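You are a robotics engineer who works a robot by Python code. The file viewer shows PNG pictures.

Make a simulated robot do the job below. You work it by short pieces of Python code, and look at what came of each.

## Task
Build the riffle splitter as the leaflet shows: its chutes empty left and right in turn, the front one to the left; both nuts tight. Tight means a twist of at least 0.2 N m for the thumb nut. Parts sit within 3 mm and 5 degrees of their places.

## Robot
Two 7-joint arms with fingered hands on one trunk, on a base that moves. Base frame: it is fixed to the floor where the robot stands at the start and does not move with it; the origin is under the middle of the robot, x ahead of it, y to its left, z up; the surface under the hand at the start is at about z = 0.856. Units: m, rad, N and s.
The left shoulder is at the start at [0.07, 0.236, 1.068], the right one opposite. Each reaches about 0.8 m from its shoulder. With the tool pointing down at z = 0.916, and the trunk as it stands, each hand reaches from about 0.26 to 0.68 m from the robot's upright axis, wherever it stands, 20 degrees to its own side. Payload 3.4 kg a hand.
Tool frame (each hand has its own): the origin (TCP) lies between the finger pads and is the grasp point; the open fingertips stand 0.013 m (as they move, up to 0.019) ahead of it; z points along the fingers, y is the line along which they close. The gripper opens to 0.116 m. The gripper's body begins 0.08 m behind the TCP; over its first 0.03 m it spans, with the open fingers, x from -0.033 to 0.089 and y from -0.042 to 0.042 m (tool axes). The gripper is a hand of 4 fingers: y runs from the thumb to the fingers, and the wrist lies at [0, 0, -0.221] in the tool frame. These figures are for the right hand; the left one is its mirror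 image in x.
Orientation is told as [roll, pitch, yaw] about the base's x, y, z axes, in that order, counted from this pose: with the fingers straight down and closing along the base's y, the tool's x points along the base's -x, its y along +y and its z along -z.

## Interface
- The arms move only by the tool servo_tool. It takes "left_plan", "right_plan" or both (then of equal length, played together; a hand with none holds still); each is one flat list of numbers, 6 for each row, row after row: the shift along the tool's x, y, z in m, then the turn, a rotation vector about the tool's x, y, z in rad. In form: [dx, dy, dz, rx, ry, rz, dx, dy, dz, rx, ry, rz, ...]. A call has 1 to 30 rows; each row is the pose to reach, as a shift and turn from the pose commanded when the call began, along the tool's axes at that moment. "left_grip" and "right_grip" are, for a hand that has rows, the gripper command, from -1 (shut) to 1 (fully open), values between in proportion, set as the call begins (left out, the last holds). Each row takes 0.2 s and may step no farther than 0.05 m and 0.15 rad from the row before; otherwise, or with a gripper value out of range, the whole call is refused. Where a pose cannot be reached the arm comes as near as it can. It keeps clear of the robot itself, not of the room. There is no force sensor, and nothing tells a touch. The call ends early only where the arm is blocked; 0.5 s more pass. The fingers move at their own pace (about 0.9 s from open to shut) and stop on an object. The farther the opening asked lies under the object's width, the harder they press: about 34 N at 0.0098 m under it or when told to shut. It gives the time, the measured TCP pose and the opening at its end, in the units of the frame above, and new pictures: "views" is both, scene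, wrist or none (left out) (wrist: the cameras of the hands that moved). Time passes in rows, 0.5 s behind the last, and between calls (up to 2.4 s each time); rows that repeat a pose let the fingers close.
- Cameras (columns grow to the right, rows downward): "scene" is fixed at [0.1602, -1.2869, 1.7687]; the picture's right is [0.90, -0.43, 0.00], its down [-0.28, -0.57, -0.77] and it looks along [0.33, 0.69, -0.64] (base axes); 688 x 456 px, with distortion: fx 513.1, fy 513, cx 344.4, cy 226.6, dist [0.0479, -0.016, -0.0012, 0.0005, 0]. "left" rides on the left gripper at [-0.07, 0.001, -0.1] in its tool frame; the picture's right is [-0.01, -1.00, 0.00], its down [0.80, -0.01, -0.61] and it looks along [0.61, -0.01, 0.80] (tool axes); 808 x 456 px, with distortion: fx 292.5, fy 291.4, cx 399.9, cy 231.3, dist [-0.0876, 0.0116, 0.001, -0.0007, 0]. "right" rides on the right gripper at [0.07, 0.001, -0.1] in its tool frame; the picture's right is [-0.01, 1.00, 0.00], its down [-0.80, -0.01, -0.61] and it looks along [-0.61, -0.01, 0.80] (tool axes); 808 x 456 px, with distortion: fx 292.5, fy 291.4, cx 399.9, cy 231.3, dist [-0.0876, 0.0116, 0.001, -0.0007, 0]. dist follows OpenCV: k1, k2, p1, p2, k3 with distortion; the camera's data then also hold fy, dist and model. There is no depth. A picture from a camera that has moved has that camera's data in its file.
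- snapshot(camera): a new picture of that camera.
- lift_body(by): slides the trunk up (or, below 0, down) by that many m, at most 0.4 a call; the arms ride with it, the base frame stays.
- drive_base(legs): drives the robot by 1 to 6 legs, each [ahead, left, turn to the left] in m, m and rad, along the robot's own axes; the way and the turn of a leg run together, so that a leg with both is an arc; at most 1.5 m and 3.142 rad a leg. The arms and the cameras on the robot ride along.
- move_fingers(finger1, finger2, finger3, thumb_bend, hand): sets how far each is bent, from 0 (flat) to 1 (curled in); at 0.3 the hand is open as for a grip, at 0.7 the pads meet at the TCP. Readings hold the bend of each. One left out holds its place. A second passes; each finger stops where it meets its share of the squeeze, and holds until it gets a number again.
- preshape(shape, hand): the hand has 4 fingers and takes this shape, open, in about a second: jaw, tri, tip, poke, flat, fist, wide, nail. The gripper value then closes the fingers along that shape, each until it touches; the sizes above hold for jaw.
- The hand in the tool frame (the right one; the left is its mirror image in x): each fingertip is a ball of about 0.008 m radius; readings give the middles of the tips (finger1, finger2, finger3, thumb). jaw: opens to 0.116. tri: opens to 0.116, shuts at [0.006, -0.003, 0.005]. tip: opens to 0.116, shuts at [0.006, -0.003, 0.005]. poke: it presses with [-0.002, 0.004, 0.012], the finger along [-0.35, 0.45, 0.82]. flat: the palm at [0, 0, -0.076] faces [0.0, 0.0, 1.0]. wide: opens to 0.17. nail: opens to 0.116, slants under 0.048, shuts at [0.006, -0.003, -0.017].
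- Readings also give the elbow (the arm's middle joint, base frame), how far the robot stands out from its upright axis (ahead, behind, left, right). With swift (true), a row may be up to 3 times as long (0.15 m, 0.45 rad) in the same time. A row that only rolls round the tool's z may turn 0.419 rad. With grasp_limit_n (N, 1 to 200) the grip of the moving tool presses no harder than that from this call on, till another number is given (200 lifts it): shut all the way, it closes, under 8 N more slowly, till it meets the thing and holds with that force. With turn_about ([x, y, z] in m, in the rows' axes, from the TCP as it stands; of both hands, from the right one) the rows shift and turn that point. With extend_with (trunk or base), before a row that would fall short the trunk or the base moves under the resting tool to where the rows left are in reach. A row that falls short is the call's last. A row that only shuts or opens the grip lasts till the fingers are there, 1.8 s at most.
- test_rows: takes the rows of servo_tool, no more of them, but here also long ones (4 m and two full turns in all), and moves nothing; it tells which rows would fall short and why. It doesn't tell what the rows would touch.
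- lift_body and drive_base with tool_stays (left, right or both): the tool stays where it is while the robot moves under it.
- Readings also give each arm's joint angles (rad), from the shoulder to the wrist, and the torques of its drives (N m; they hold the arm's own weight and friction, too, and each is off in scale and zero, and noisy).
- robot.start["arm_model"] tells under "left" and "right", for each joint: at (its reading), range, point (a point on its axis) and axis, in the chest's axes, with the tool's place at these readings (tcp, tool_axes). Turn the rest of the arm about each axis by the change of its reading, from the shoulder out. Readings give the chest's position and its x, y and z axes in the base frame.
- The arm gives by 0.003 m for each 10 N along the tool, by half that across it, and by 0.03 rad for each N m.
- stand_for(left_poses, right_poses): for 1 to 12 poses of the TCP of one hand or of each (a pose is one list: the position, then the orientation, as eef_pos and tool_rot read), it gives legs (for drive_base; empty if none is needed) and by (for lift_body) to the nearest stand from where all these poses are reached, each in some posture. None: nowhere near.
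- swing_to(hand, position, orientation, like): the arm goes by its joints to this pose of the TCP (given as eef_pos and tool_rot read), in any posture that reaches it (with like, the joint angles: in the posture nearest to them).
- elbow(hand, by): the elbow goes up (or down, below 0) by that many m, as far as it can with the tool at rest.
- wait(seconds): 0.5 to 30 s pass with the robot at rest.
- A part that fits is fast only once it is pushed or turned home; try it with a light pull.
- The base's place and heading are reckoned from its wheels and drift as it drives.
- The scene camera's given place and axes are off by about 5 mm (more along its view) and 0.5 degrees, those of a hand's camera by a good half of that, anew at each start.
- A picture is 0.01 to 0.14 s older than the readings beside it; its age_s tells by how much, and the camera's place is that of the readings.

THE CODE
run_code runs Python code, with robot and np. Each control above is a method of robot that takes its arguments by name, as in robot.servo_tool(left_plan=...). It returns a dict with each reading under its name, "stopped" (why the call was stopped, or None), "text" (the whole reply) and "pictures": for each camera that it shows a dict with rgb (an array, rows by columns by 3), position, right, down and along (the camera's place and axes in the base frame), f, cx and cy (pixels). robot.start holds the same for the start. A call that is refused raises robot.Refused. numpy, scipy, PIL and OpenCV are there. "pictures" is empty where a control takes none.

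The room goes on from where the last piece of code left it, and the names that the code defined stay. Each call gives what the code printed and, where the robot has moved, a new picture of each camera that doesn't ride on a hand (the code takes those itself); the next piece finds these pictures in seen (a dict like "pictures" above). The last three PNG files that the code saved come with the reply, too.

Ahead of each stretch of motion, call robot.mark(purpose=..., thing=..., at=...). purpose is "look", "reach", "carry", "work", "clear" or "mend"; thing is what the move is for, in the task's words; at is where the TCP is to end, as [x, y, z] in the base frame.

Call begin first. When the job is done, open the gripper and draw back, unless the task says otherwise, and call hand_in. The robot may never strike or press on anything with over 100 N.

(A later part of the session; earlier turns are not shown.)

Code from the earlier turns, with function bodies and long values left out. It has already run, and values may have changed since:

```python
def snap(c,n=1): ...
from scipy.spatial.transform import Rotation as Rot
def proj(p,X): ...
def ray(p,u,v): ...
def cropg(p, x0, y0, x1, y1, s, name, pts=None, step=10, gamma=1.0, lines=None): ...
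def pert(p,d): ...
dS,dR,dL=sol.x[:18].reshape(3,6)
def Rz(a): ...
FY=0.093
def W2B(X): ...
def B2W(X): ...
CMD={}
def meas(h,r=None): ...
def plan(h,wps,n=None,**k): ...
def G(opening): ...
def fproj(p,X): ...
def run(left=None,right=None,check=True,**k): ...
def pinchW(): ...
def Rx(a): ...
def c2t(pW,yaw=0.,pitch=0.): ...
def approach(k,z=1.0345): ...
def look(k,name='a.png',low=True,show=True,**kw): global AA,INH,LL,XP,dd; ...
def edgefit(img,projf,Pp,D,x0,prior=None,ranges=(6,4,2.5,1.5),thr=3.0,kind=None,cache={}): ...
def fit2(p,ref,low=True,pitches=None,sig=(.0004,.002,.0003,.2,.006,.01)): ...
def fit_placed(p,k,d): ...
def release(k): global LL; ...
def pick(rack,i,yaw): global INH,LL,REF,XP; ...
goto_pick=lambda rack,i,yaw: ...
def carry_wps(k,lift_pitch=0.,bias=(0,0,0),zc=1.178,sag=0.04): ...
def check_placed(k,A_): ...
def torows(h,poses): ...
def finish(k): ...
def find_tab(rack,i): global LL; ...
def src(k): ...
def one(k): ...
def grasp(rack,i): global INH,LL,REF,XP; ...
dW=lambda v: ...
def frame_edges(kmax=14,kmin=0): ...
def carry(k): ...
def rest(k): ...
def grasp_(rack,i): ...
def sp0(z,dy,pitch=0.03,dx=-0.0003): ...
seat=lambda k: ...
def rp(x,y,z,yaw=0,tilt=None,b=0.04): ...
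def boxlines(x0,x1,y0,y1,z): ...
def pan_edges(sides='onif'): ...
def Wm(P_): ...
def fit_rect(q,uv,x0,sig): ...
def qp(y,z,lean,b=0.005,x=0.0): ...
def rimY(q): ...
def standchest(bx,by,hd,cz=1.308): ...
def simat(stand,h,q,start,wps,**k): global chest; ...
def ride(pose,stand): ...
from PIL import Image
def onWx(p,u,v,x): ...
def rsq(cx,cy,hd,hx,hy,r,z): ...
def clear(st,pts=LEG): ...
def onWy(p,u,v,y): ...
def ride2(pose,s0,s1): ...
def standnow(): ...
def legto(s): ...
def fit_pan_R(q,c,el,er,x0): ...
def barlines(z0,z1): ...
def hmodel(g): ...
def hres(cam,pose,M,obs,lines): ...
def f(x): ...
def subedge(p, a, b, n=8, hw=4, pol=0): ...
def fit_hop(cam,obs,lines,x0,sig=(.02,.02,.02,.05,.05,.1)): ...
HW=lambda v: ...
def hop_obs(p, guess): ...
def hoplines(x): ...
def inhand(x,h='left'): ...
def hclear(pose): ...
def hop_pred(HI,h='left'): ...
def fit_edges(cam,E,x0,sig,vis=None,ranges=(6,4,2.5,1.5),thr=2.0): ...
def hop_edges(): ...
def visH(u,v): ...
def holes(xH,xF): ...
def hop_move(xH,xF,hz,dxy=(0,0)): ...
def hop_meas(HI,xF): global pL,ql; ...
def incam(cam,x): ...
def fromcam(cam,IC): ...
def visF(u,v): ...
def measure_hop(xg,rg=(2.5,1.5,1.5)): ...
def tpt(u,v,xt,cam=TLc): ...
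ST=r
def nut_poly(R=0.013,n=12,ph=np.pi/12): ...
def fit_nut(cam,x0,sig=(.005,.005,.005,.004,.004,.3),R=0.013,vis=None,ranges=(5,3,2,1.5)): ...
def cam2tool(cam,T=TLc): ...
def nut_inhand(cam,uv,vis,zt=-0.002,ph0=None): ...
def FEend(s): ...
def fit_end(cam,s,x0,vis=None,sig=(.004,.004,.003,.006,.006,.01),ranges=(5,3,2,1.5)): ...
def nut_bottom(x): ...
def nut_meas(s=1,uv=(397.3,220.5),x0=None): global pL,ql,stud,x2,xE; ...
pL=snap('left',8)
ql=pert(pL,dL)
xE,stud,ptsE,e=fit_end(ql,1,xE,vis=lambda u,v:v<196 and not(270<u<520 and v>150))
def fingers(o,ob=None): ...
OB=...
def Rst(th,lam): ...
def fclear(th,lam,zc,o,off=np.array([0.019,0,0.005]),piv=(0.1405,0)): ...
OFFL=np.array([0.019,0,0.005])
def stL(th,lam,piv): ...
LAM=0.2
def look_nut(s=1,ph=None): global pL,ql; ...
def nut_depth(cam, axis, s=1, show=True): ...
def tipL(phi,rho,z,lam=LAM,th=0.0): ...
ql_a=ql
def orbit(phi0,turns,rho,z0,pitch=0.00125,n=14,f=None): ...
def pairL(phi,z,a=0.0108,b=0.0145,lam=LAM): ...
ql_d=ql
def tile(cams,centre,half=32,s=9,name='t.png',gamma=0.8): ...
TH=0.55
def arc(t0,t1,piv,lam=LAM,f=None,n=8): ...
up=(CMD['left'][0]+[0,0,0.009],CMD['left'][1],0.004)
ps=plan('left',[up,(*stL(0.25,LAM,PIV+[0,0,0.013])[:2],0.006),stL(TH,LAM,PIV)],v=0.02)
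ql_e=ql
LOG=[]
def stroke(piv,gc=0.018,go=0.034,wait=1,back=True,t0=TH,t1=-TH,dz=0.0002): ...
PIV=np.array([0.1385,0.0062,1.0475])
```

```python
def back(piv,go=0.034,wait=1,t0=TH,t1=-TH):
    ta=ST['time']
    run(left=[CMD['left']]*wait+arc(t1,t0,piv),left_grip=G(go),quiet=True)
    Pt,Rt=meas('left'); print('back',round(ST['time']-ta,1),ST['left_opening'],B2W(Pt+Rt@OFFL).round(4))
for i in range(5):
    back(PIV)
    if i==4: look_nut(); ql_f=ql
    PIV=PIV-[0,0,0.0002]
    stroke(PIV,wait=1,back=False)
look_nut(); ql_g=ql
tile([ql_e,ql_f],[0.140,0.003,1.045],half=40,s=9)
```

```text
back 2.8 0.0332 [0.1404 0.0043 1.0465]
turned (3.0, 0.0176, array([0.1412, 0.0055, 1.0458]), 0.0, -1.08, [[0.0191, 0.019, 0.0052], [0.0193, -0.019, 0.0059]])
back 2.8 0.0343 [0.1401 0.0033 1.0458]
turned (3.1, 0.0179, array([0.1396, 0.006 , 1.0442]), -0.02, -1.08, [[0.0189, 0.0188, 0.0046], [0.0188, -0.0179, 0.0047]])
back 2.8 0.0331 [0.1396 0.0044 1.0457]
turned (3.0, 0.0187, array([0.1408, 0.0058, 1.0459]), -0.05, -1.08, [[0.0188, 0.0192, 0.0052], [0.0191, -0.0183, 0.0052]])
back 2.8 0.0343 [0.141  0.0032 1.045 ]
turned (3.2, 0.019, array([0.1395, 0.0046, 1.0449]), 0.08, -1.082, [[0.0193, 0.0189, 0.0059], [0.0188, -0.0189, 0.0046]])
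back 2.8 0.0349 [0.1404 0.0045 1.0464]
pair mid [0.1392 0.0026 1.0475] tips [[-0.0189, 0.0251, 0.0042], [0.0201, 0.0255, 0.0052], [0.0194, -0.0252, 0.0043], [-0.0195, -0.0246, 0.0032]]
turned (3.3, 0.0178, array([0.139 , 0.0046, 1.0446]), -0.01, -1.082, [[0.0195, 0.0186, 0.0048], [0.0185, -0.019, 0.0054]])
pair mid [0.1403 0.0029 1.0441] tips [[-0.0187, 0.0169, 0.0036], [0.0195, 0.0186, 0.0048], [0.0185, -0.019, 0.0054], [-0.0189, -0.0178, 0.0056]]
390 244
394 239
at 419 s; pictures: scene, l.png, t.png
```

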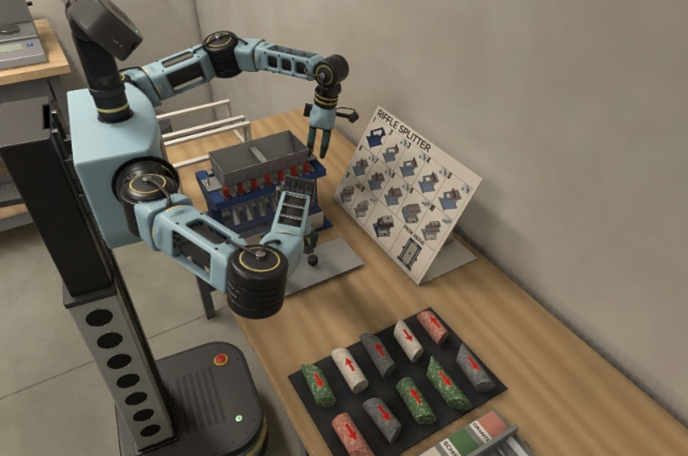

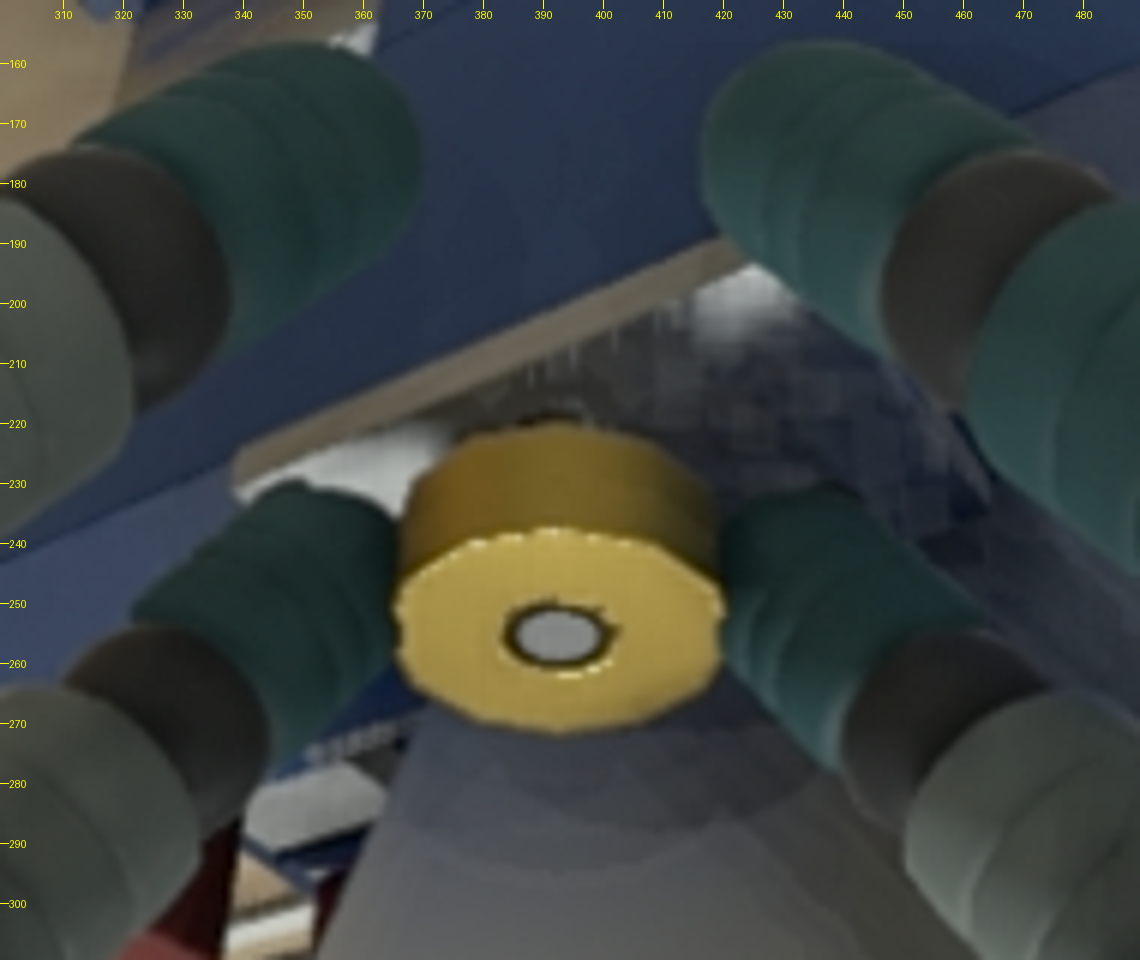

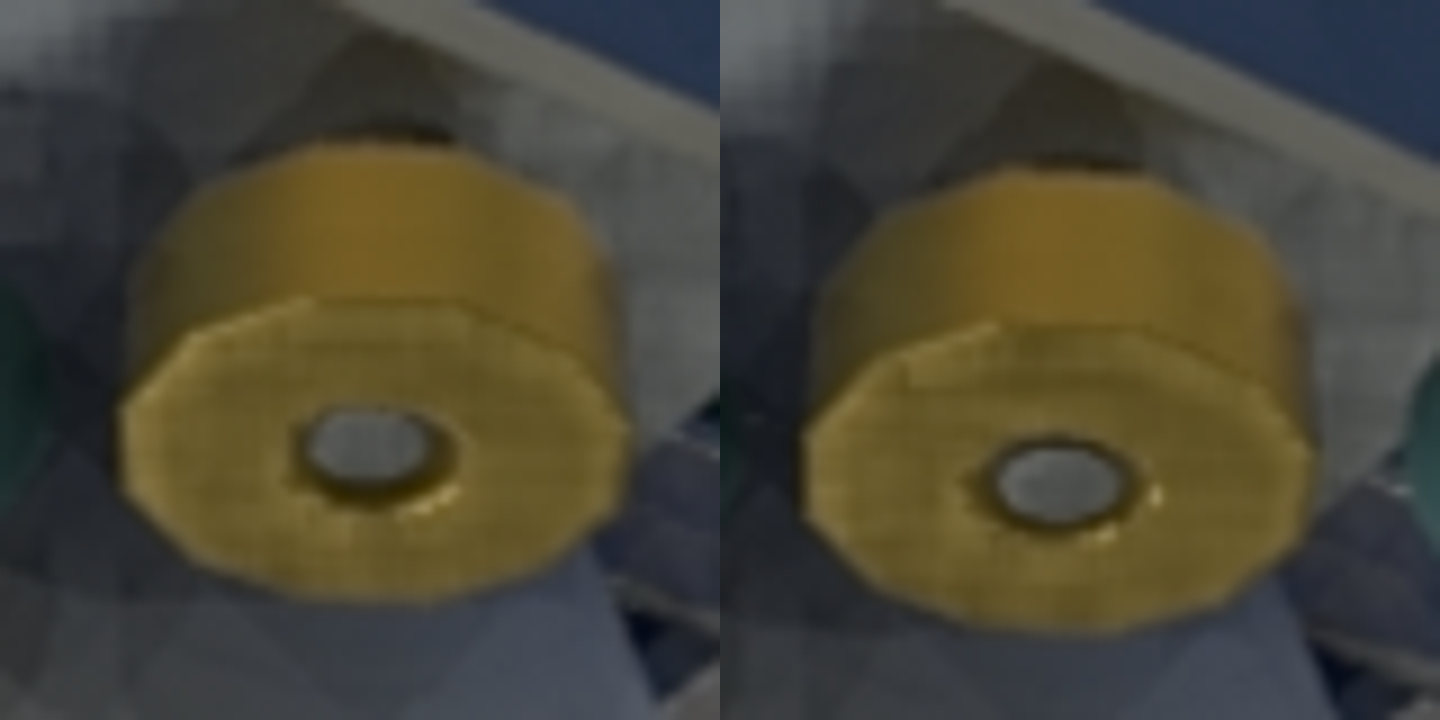

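```python
def ear_E(s,zt=0.0048,w=0.028):
    return [([s*0.1505,-w+0.002,0],[s*0.1505,w-0.002,0],20),([s*0.1505,-w+0.002,zt],[s*0.1505,w-0.002,zt],20)]
def circ(c,r,n=24):
    a=np.arange(n+1)*2*np.pi/n; return np.c_[c[0]+r*np.cos(a),c[1]+r*np.sin(a),np.full(n+1,c[2])]
def show_nut(cam,xE_,zt,name,s=1):
    Rf=Rot.from_rotvec(xE_[3:]); T=lambda P:Wm(Rf.apply(np.array(P,float))+xE_[:3])
    L=[]
    for a,b,_ in FEend(s)[:4]+ear_E(s): L.append(T([a,b]))
    for c,r in(([s*0.1405,0,zt],0.013),([s*0.1405,0,zt-0.01],0.013),([s*0.1405,0,0.0048],0.005),([s*0.1405,0,0.0245],0.003)):
        P=T(circ(c,r)); L+= [(P[i],P[i+1]) for i in range(0,len(P)-1,2)]
    u,v=proj(cam,T([[s*0.1405,0,0.015]]))[0]; u=int(u); v=int(v)
    cropg(cam,u-70,v-65,u+70,v+45,8,name,lines=L,gamma=0.8)
print(xE)
for nm,c in(('e',ql_e),('f',ql_f),('g',ql_g)):
    print(nm,B2W(c['position']).round(4))
show_nut(ql_e,xE,0.0255,'a.png'); show_nut(ql_g,xE,0.025,'b.png')
```

```text
[-0.0001  0.0023  1.027  -0.0011 -0.0058  0.0042]
e [0.2366 0.0585 1.1346]
f [0.2331 0.0579 1.1352]
g [ 0.2329 -0.0558  1.131 ]
at 419 s; pictures: a.png, b.png
```

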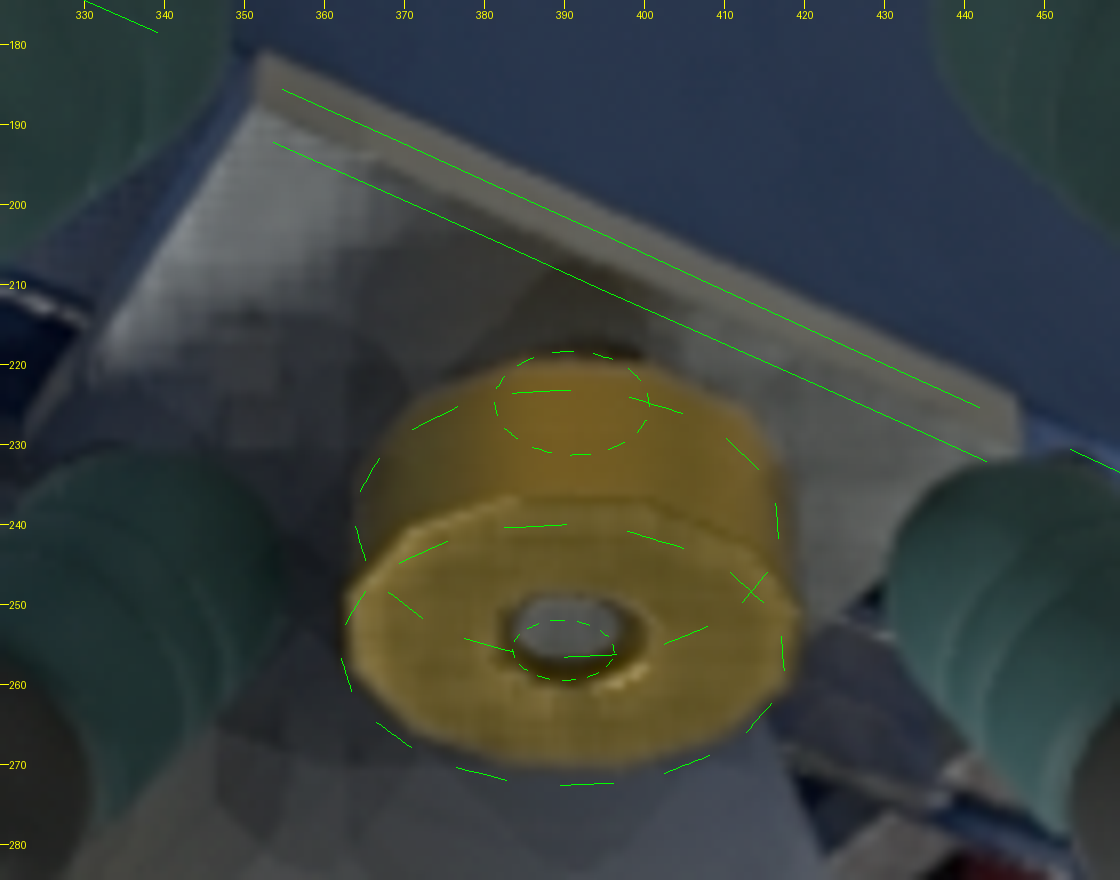

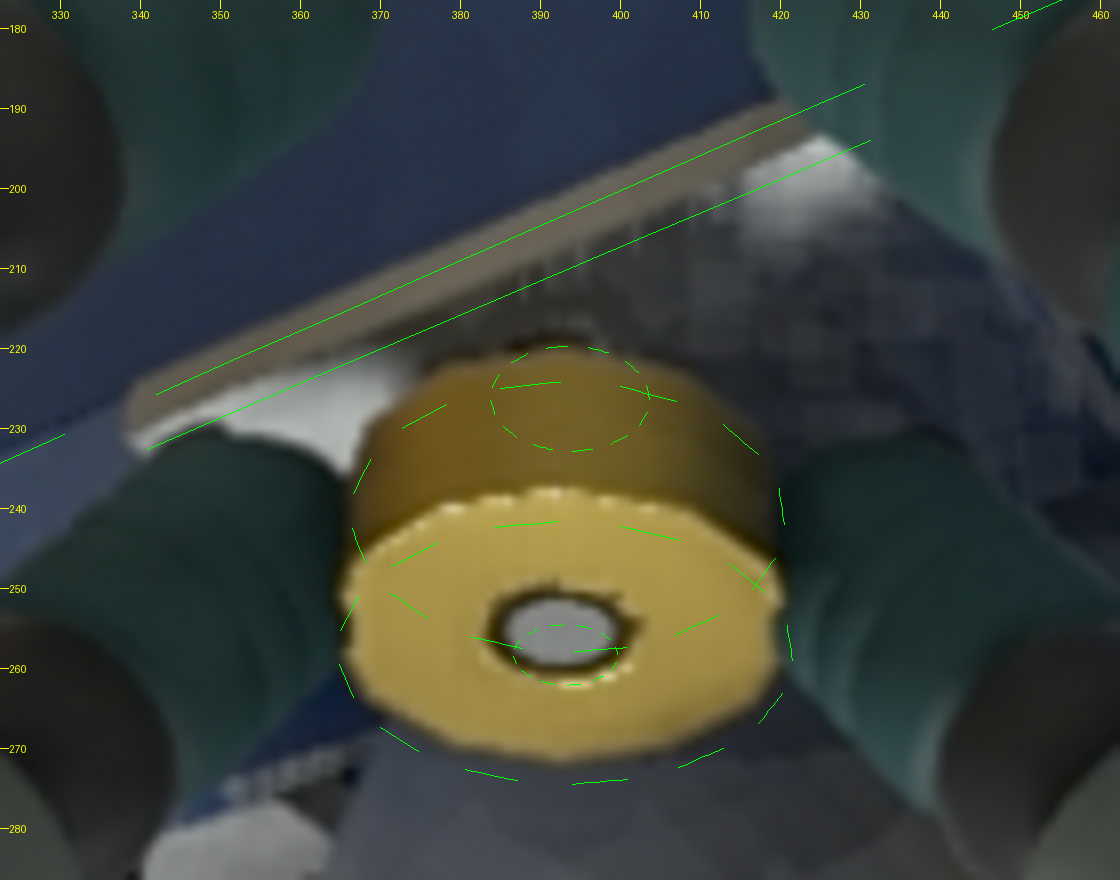

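```python
print(OB)
OPN=0.038
def f2pose(x,y,z,lam=0.15,th=0.0,c=(0.139,0.0055),o=OPN):
    R=Rz(FY)@Rst(th,lam); off=np.array([0.019,o/2+0.008,0.005])
    return (W2B([c[0]+x,c[1]+y,z])-R@off,R)
def pol(r,d): return r*np.cos(np.radians(d)),r*np.sin(np.radians(d))
RC=0.018
roll=[pol(0.0195,126)]+[pol(RC,d) for d in (108,87,66,45,24,3)]+[pol(RC+0.0005,-18),pol(0.0235,-30)]
ret=[pol(0.029,-10),pol(0.029,35),pol(0.029,80),pol(0.028,115),pol(0.0255,127)]
def clr(pose,o=OPN,zt=1.0515):
    F=fingers(o); X=B2W_(F[:,:3]@pose[1].T+pose[0])-[0,0.003,0]
    d={k:(np.linalg.norm(np.maximum(0,np.maximum(np.array(a)-X,X-np.array(b))),axis=1)-F[:,3]).min() for k,(a,b) in OB.items()}
    rr=np.hypot(X[:,0]-0.1403,X[:,1])-0.0128; zz=np.maximum(0,np.maximum(X[:,2]-zt,zt-0.01-X[:,2]))
    dn=np.hypot(np.maximum(rr,0),zz)-F[:,3]
    return {k:round(v*1000,1) for k,v in d.items()},(dn.reshape(4,-1).min(1)*1000).round(1)
B2W_=lambda P:np.array([B2W(p) for p in P])
for x,y in roll+ret:
    print(round(x,4),round(y,4),*clr(f2pose(x,y,1.0455,c=(0.1403,0.003))))
```

```text
{'wall': ([-0.2, -0.058, 1.027], [0.1127, 0.058, 1.086]), 'block': ([0.12, -0.078, 0.99], [0.1505, 0.078, 1.027]), 'ear': ([0.11, -0.028, 1.0], [0.151, 0.028, 1.032]), 'tabL': ([0.11, 0.058, 1.0], [0.123, 0.072, 1.0525])}
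-0.0115 0.0158 {'wall': np.float64(8.1), 'block': np.float64(10.5), 'ear': np.float64(5.5), 'tabL': np.float64(29.3)} [-1.3 19.1  9.8 25.5]
-0.0056 0.0171 {'wall': np.float64(14.0), 'block': np.float64(10.5), 'ear': np.float64(5.5), 'tabL': np.float64(29.9)} [-2.8 16.5 15.6 28.1]
0.0009 0.018 {'wall': np.float64(20.5), 'block': np.float64(10.5), 'ear': np.float64(5.5), 'tabL': np.float64(32.1)} [-2.8 15.2 21.8 32. ]
0.0073 0.0164 {'wall': np.float64(26.9), 'block': np.float64(10.5), 'ear': np.float64(5.5), 'tabL': np.float64(36.9)} [-2.8 17.5 27.1 37.8]
0.0127 0.0127 {'wall': np.float64(32.3), 'block': np.float64(10.7), 'ear': np.float64(5.7), 'tabL': np.float64(43.0)} [-2.8 22.4 31.1 44.3]
0.0164 0.0073 {'wall': np.float64(36.0), 'block': np.float64(11.5), 'ear': np.float64(6.7), 'tabL': np.float64(49.3)} [-2.8 28.7 33.7 50.6]
0.018 0.0009 {'wall': np.float64(37.6), 'block': np.float64(12.1), 'ear': np.float64(7.3), 'tabL': np.float64(55.1)} [-2.8 35.2 34.8 56. ]
0.0176 -0.0057 {'wall': np.float64(37.2), 'block': np.float64(11.9), 'ear': np.float64(7.2), 'tabL': np.float64(59.9)} [-2.3 41.5 34.7 60.5]
0.0204 -0.0117 {'wall': np.float64(40.0), 'block': np.float64(13.1), 'ear': np.float64(8.6), 'tabL': np.float64(66.2)} [ 2.2 48.  38.3 66.8]
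0.0286 -0.005 {'wall': np.float64(48.2), 'block': np.float64(18.1), 'ear': np.float64(14.4), 'tabL': np.float64(66.1)} [ 8.2 44.8 45.6 67.9]
0.0238 0.0166 {'wall': np.float64(43.4), 'block': np.float64(14.9), 'ear': np.float64(10.8), 'tabL': np.float64(48.1)} [ 8.2 23.5 42.8 51. ]
0.005 0.0286 {'wall': np.float64(24.6), 'block': np.float64(10.5), 'ear': np.float64(5.5), 'tabL': np.float64(26.5)} [ 8.2  5.1 30.5 28.9]
-0.0118 0.0254 {'wall': np.float64(7.8), 'block': np.float64(10.5), 'ear': np.float64(5.5), 'tabL': np.float64(20.5)} [ 7.2 10.2 15.4 17.7]
-0.0153 0.0204 {'wall': np.float64(4.3), 'block': np.float64(9.6), 'ear': np.float64(5.5), 'tabL': np.float64(24.4)} [ 4.7 16.2  9.4 19.6]
at 419 s; pictures: none, as the robot has not moved
```

```python
ZR=1.0462
trans=[]
for k in range(1,5):
    f=k/4; th=-TH*(1-f); lam=0.2-0.05*f
    R=Rz(FY)@Rst(th,lam)
    trans.append((W2B([0.139-0.008*f**3,0.0058-0.001*f,ZR])-R@OFFL,R))
trans.append(f2pose(*ret[-1],ZR))
cyc=lambda z:[f2pose(x,y,z) for x,y in roll+ret]
ps=[CMD['left']]+trans+cyc(ZR)
print(len(ps))
robot.mark(purpose='work',thing='thumb nut',at=[float(v) for v in ps[-1][0]])
run(left=ps,left_grip=G(OPN))
look_nut(); ql_h=ql
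show_nut(ql_h,xE,0.0245,'a.png')
```

```text
20
t=423.6 left W [ 0.1456 -0.0027  1.0476] [0.003 0.146 0.005] err [ 2.4 -1.6 -0.7] open 0.0376 q [1.831, 0.353, -1.724, 1.346, -1.192, 1.634, -0.483] stopped None
pair mid [ 0.1251 -0.0037  1.0453] tips [[-0.0197, 0.0268, 0.0046], [0.0189, 0.0267, 0.0039], [0.0185, -0.0275, 0.0045], [-0.0185, -0.0268, 0.0048]]
at 424 s; pictures: scene, l.png, a.png
```

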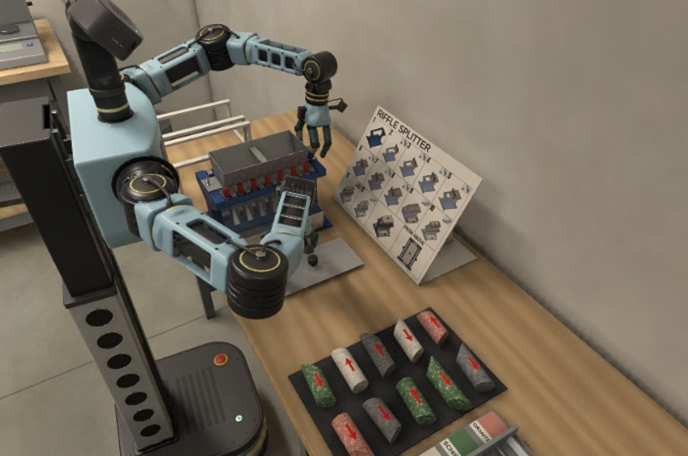

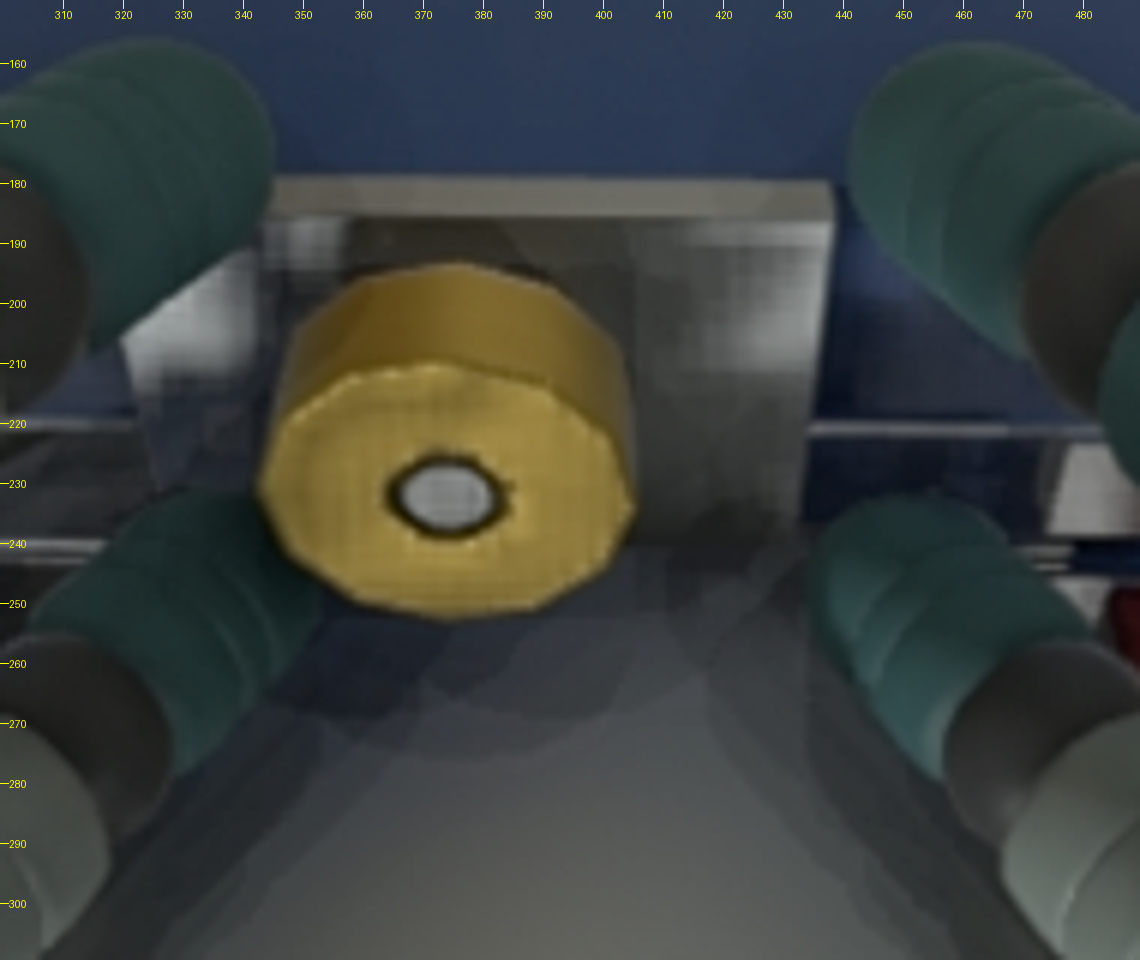

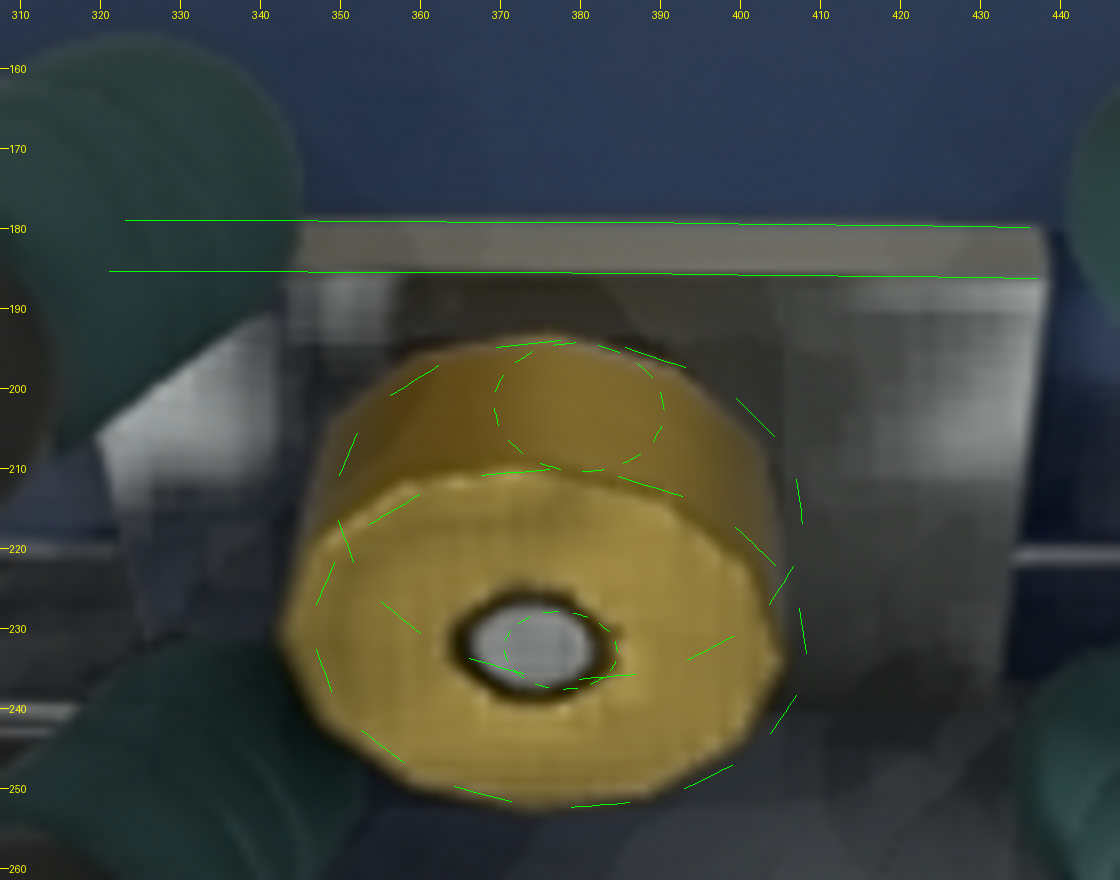

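```python
from scipy import ndimage as ndi
from scipy.optimize import least_squares
def gauge(cam,s=1,c0=None,show=None,zt=1.0515,vis=None):
    c0=np.array([0.1403*s,0.003,zt]) if c0 is None else np.array(c0)
    A=cam['avg']; u,v=fproj(cam,Wm(c0[None]))[0]
    # stud tip: grey (blue channel high) blob near the centre
    sc=8; h=16; u0=int(u)-h; v0=int(v)-h
    B=ndi.zoom(A[v0:v0+2*h,u0:u0+2*h,2],sc,order=3,grid_mode=True,mode='nearest'); Rr=ndi.zoom(A[v0:v0+2*h,u0:u0+2*h,0],sc,order=3,grid_mode=True,mode='nearest')
    m=(B>0.8*Rr); lab,n=ndi.label(m); best=None
    for i in range(1,n+1):
        k=lab==i
        if k.sum()<30*sc*sc: continue
        cy,cx=ndi.center_of_mass(k); d=np.hypot(cx-h*sc,cy-h*sc)
        if best is None or d<best[0]: best=(d,k)
    k=best[1]; top=np.percentile(B[k],60); k2=ndi.binary_dilation(k,iterations=10)&(B>0.62*top); lab,n=ndi.label(k2); k2=lab==np.bincount(lab[k2]).argmax()
    cy,cx=ndi.center_of_mass(k2); us=u0+(cx+.5)/sc-.5; vs=v0+(cy+.5)/sc-.5
    d=ray(cam,us,vs) if ray.__code__.co_argcount==3 else ray(cam,(us,vs))
    d=d[-1] if isinstance(d,tuple) else d
    P=cam['position']+d*(c0[2]-cam['position'][2])/d[2]; Pw=B2W(P)
    res=[]
    for ph in np.radians([0,10,20]):
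        x,scr,e,pts=fit_nut(cam,np.r_[Pw,0,0,ph],sig=(.003,.003,.0002,.002,.002,.3),vis=vis,ranges=(4,2.5,1.5,1.2)); res.append((scr,x,pts))
    scr,x,pts=min(res,key=lambda r:r[0])
    dh=dW(d) if callable(dW) else d
    hor=np.hypot(dh[0],dh[1]); dirh=dh[:2]/hor
    off=(Pw[:2]-x[:2])@dirh; prot=off*(-dh[2])/hor-(x[2]-Pw[2])
    print('stud over nut top mm',round(prot*1000,2),'side',round(np.cross(dirh,Pw[:2]-x[:2])*1000,2),'nut',x[:3].round(4),'phase',round(np.degrees(x[5])%30,1),'fit',round(scr,2),'area',round(k2.sum()/sc/sc))
    if show: cropg(cam,int(u)-45,int(v)-50,int(u)+45,int(v)+35,10,show,pts=np.vstack([pts,[P]]),gamma=0.8)
    return prot,x
for nm,c in(('a',ql_a),('d',ql_d),('e',ql_e),('f',ql_f),('g',ql_g),('h',ql_h)):
    print(nm,end=' ')
    try: gauge(c,show=nm+'.png' if nm in 'gh' else None)
    except Exception as ex: print(ex)
```

```text
a stud over nut top mm -0.52 side 0.68 nut [0.1375 0.0043 1.0516] phase 21.9 fit 0.62 area 77
d stud over nut top mm -0.13 side -0.14 nut [0.1403 0.0049 1.0515] phase 8.1 fit 0.33 area 75
e stud over nut top mm -1.22 side 0.52 nut [0.1401 0.0029 1.0516] phase 29.1 fit 0.49 area 82
f stud over nut top mm 0.17 side 0.63 nut [0.1377 0.0037 1.0515] phase 0.9 fit 0.44 area 83
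g stud over nut top mm -0.09 side -0.39 nut [0.1414 0.0021 1.0517] phase 13.3 fit 0.73 area 78
h stud over nut top mm -0.23 side 0.45 nut [0.1397 0.0049 1.0517] phase 4.5 fit 0.69 area 107
at 424 s; pictures: g.png, h.png
```

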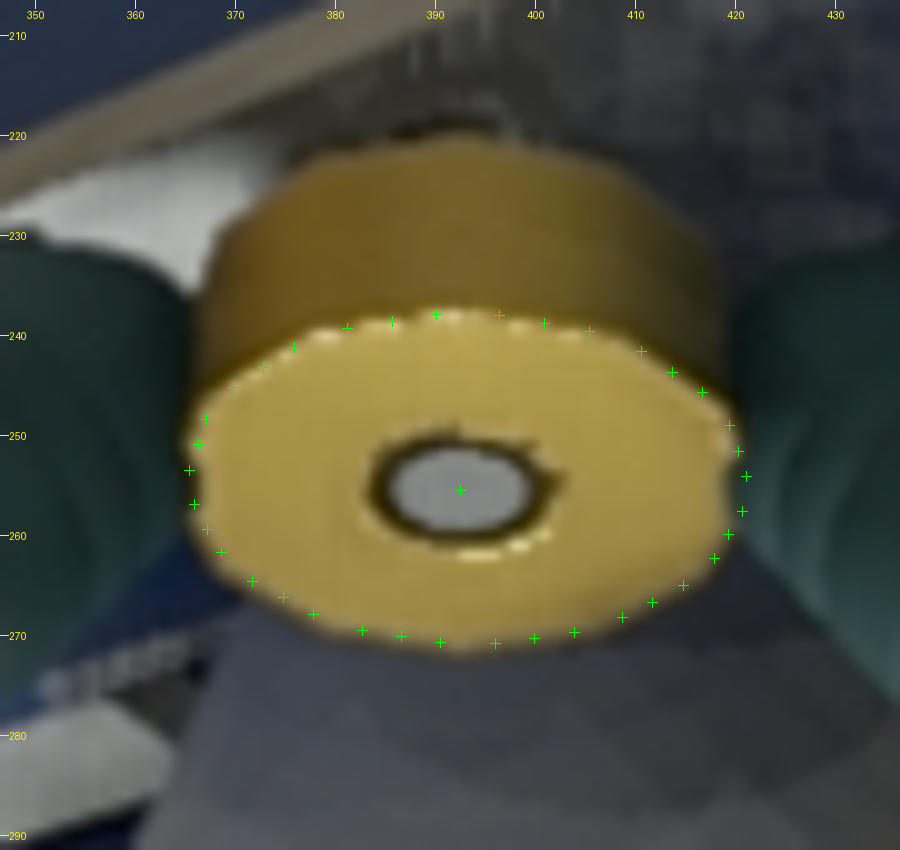

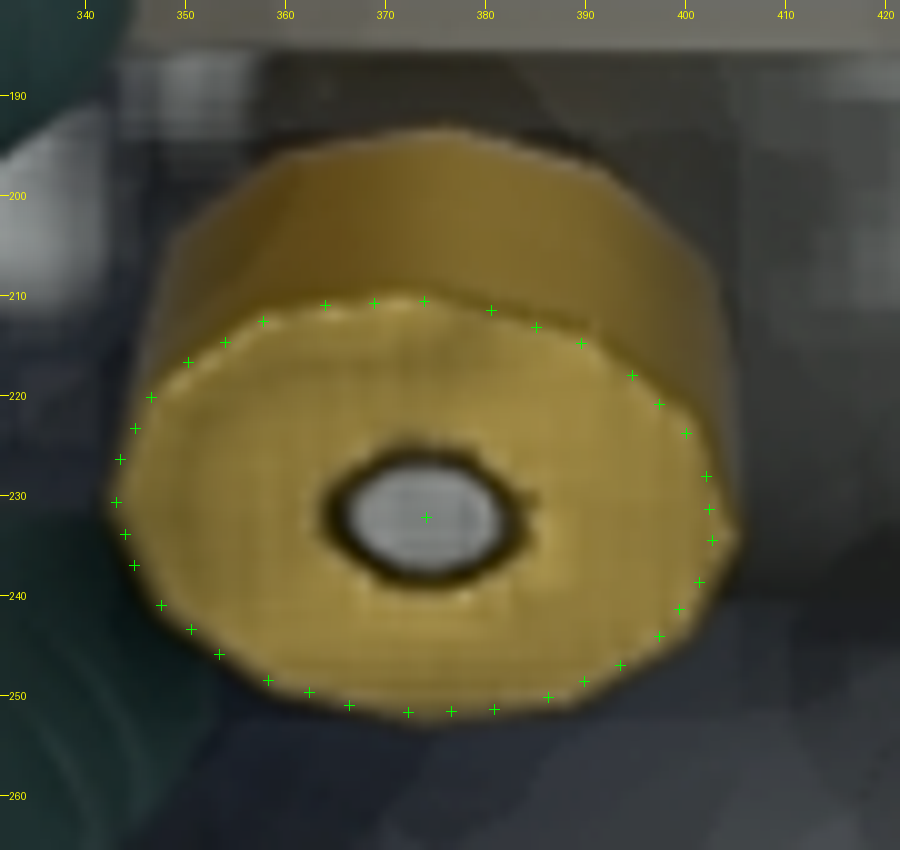

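```python
a=ql_f['avg']; im=Image.fromarray((255*(a/255.)**0.9).astype(np.uint8)).crop((460,0,808,260)).rotate(180).resize((1392,1040),Image.LANCZOS); im.save('a.png')
pR=snap('right',8); qr=pert(pR,dR)
Image.fromarray(pR['rgb']).resize((1616,912),Image.BICUBIC).save('r.png')
u,v=proj(qr,[W2B([-0.128,-0.259,0.862])])[0]; print(u,v,B2W(qr['position']))
if 30<u<780 and 30<v<430: cropg(qr,int(u)-40,int(v)-40,int(u)+40,int(v)+40,11,'b.png',gamma=0.8)
```

```text
633.1725570154504 4.455848296712077 [-0.027  -0.3019  1.0041]
at 424 s; pictures: a.png, r.png
```

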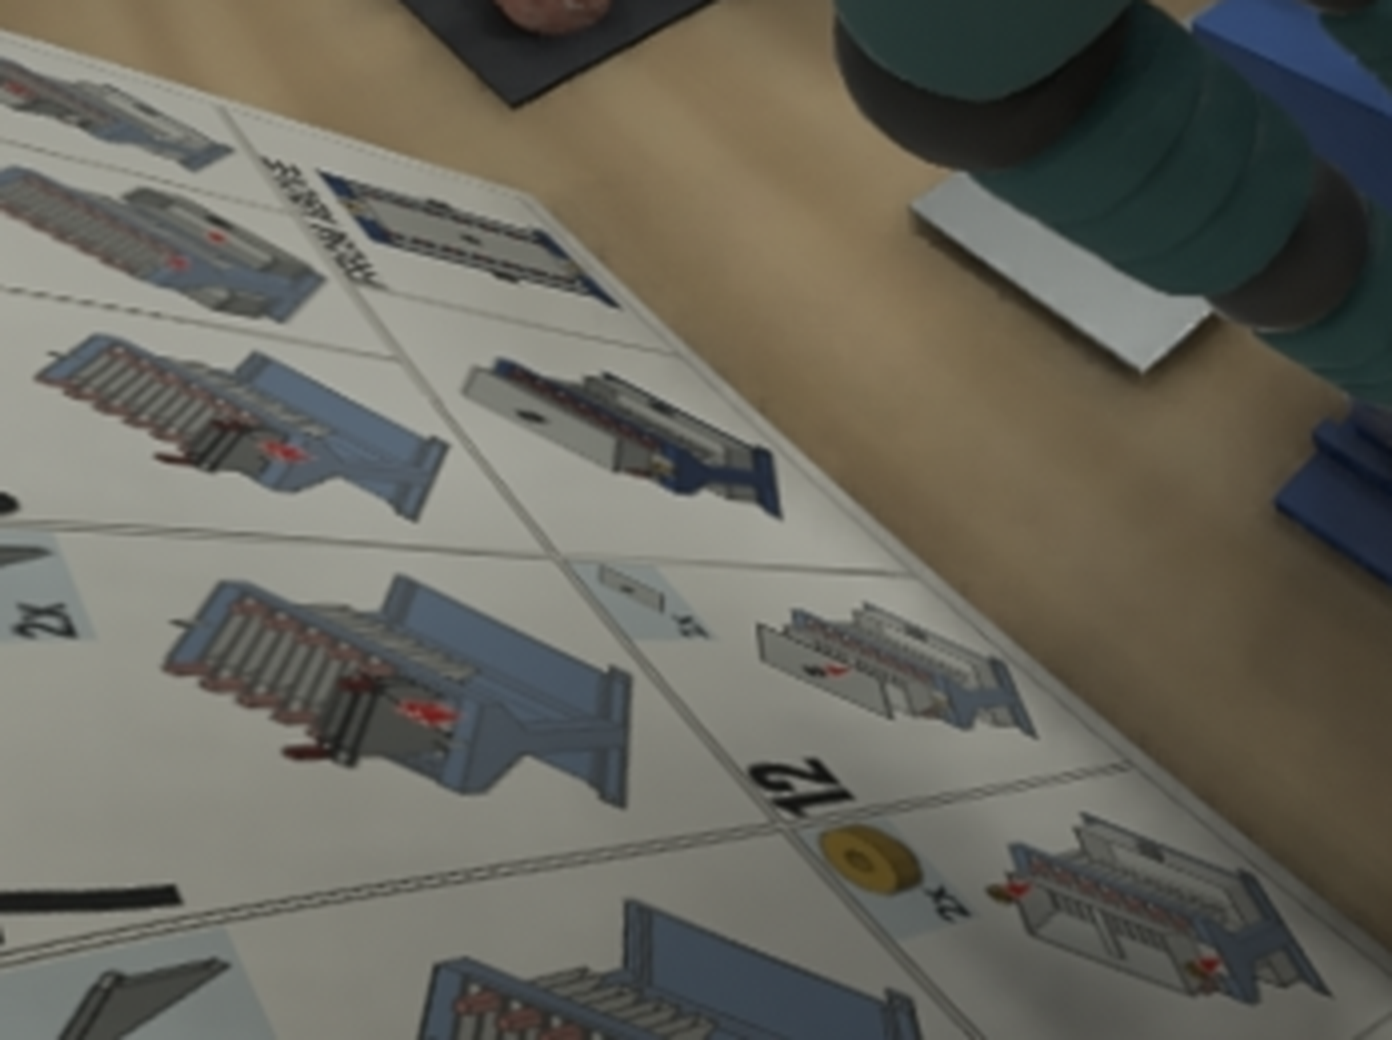

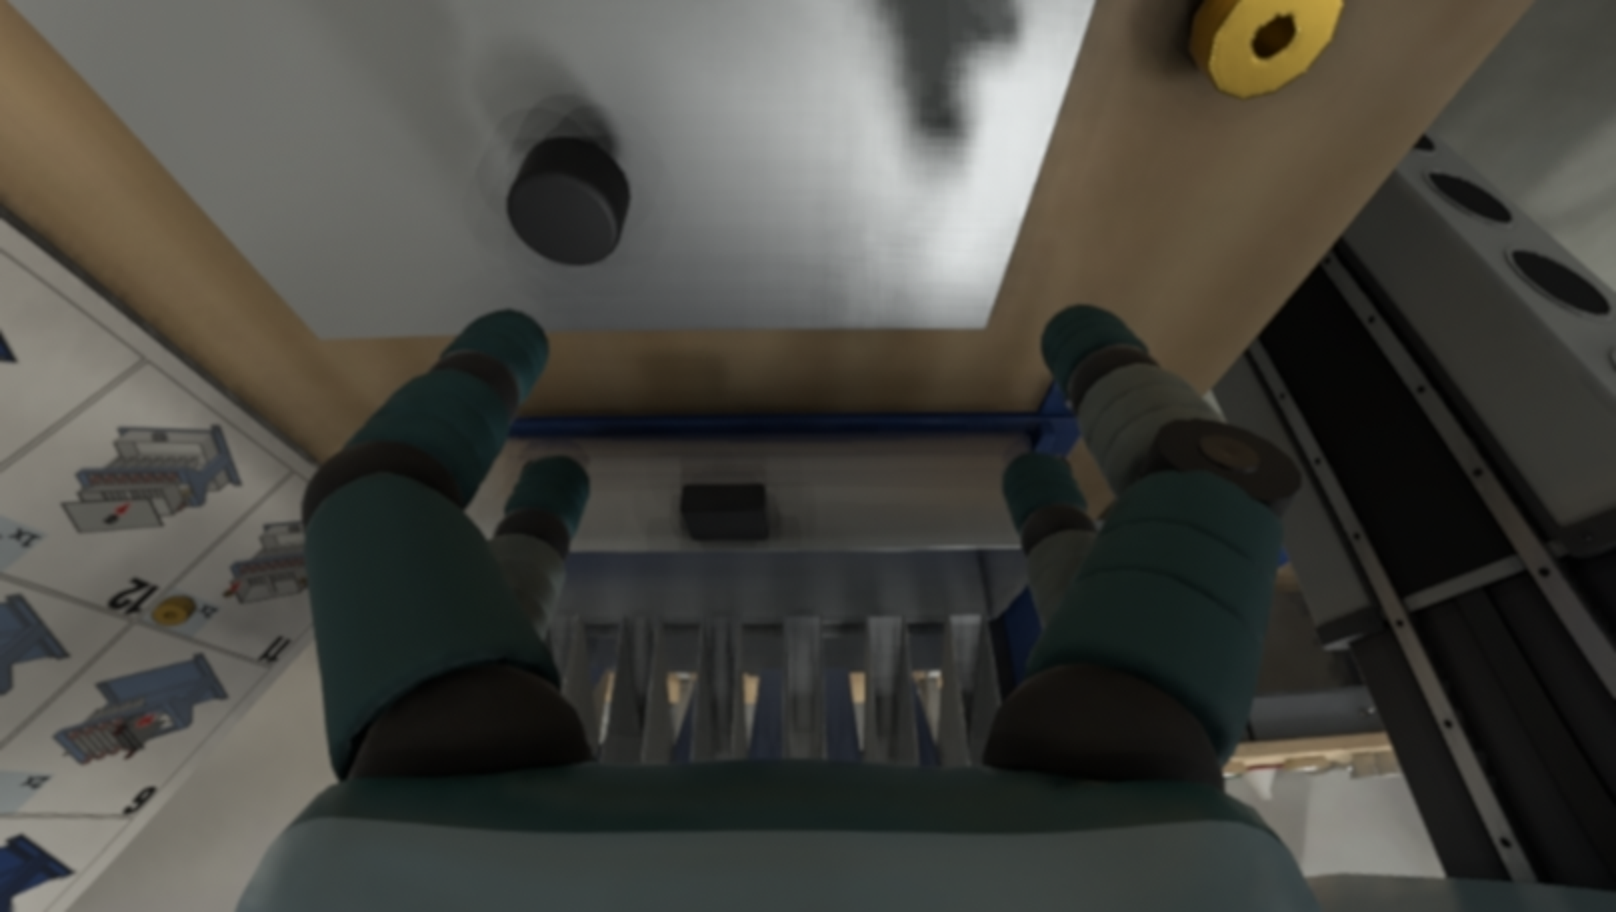

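```python
CC=(0.1388,0.007)
run(left=[f2pose(*pol(0.0195,124),ZR,c=CC),f2pose(*pol(RC,110),ZR,c=CC)])
look_nut(); ql_i=ql; print(ST['left_joint torques'])
run(left=[f2pose(*pol(RC,100),ZR,c=CC)])
look_nut(); ql_j=ql; print(ST['left_joint torques'])
tile([ql_h,ql_i,ql_j],[0.140,0.0047,1.046],half=38,s=7)
```

```text
t=424.6 left W [ 0.1543 -0.0059  1.0461] [0.001 0.151 0.003] err [ 2.1 -2.8 -2.2] open 0.0378 q [1.822, 0.321, -1.724, 1.281, -1.194, 1.644, -0.515] stopped None
pair mid [ 0.1342 -0.0064  1.0461] tips [[-0.0197, 0.0268, 0.0046], [0.0193, 0.0287, 0.0055], [0.0185, -0.0275, 0.0045], [-0.0185, -0.0268, 0.0048]]
[14.44, 0.03, 5.61, -1.38, -0.03, -0.35, 0.03]
t=425.4 left W [ 0.1561 -0.004   1.0469] [0.001 0.151 0.003] err [ 0.9 -1.7 -1.4] open 0.038 q [1.82, 0.316, -1.724, 1.264, -1.196, 1.646, -0.524] stopped None
pair mid [ 0.1363 -0.0064  1.0463] tips [[-0.0197, 0.0268, 0.0046], [0.0193, 0.0287, 0.0055], [0.0185, -0.0275, 0.0045], [-0.0185, -0.0268, 0.0048]]
[13.93, -0.4, 5.82, -1.87, -0.1, -0.59, -0.03]
374 223
369 236
370 239
at 425 s; pictures: scene, l.png, t.png
```

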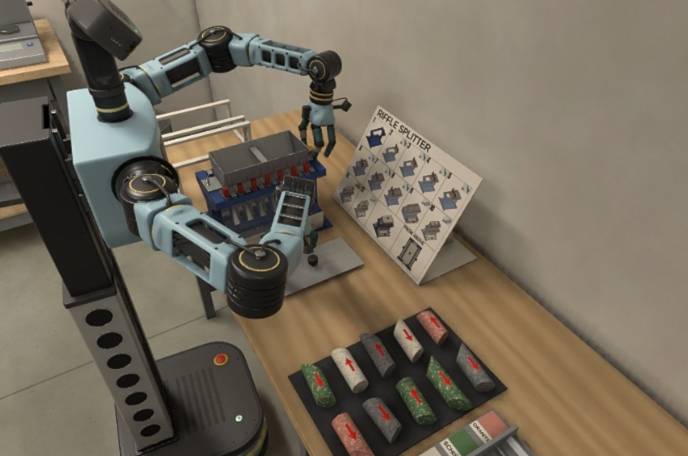

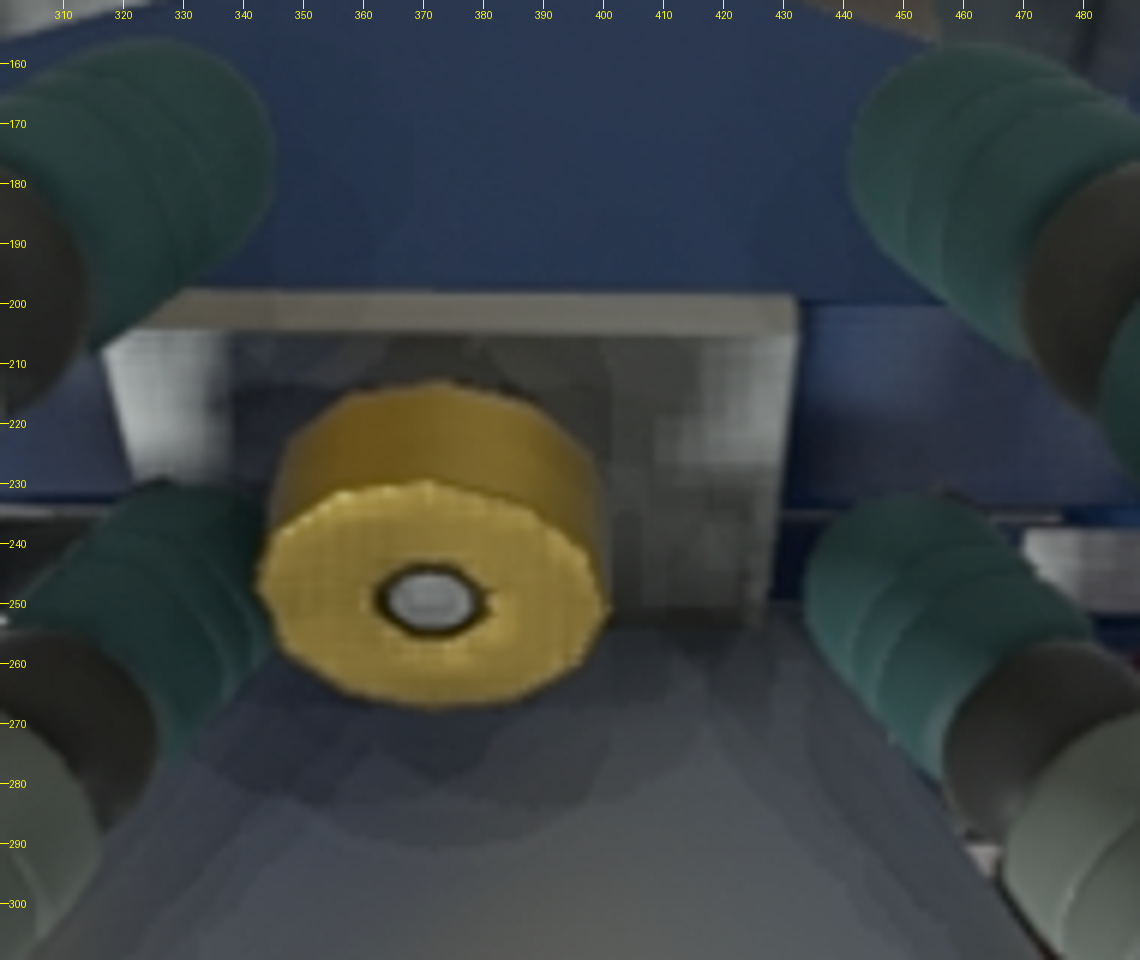

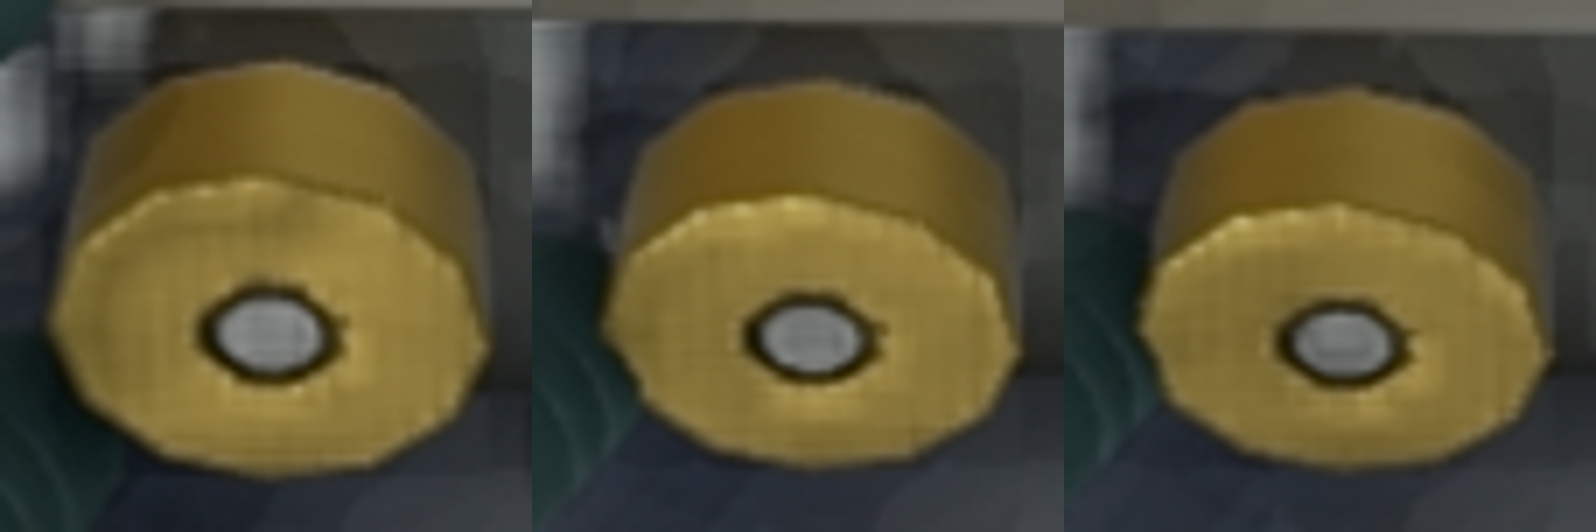

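```python
QS=[ql_j]
for d in (88,76):
    run(left=[f2pose(*pol(0.015,d),ZR,c=CC)])
    look_nut(); QS.append(ql); print(ST['left_joint torques'])
tile(QS,[0.140,0.0047,1.046],half=38,s=7)
```

```text
t=426.2 left W [ 0.1605 -0.004   1.0468] [0.001 0.151 0.001] err [ 1.6  1.  -1.5] open 0.0381 q [1.817, 0.302, -1.726, 1.239, -1.197, 1.649, -0.538] stopped None
pair mid [ 0.1405 -0.007   1.0458] tips [[-0.0197, 0.0268, 0.0046], [0.0193, 0.0287, 0.0055], [0.0185, -0.0275, 0.0045], [-0.0185, -0.0268, 0.0048]]
[14.16, -0.44, 6.2, -1.24, 0.14, -0.99, 0.07]
t=426.9 left W [ 0.1647 -0.0063  1.0466] [0.001 0.151 0.001] err [ 2.7 -0.9 -1.7] open 0.038 q [1.813, 0.291, -1.726, 1.216, -1.199, 1.653, -0.55] stopped None
pair mid [ 0.1442 -0.0072  1.0439] tips [[-0.0197, 0.0268, 0.0046], [0.0193, 0.0287, 0.0055], [0.0185, -0.0275, 0.0045], [-0.0185, -0.0268, 0.0048]]
[14.44, -1.37, 6.61, -1.36, 0.4, -0.93, 0.05]
370 239
369 245
369 253
at 427 s; pictures: scene, l.png, t.png
```

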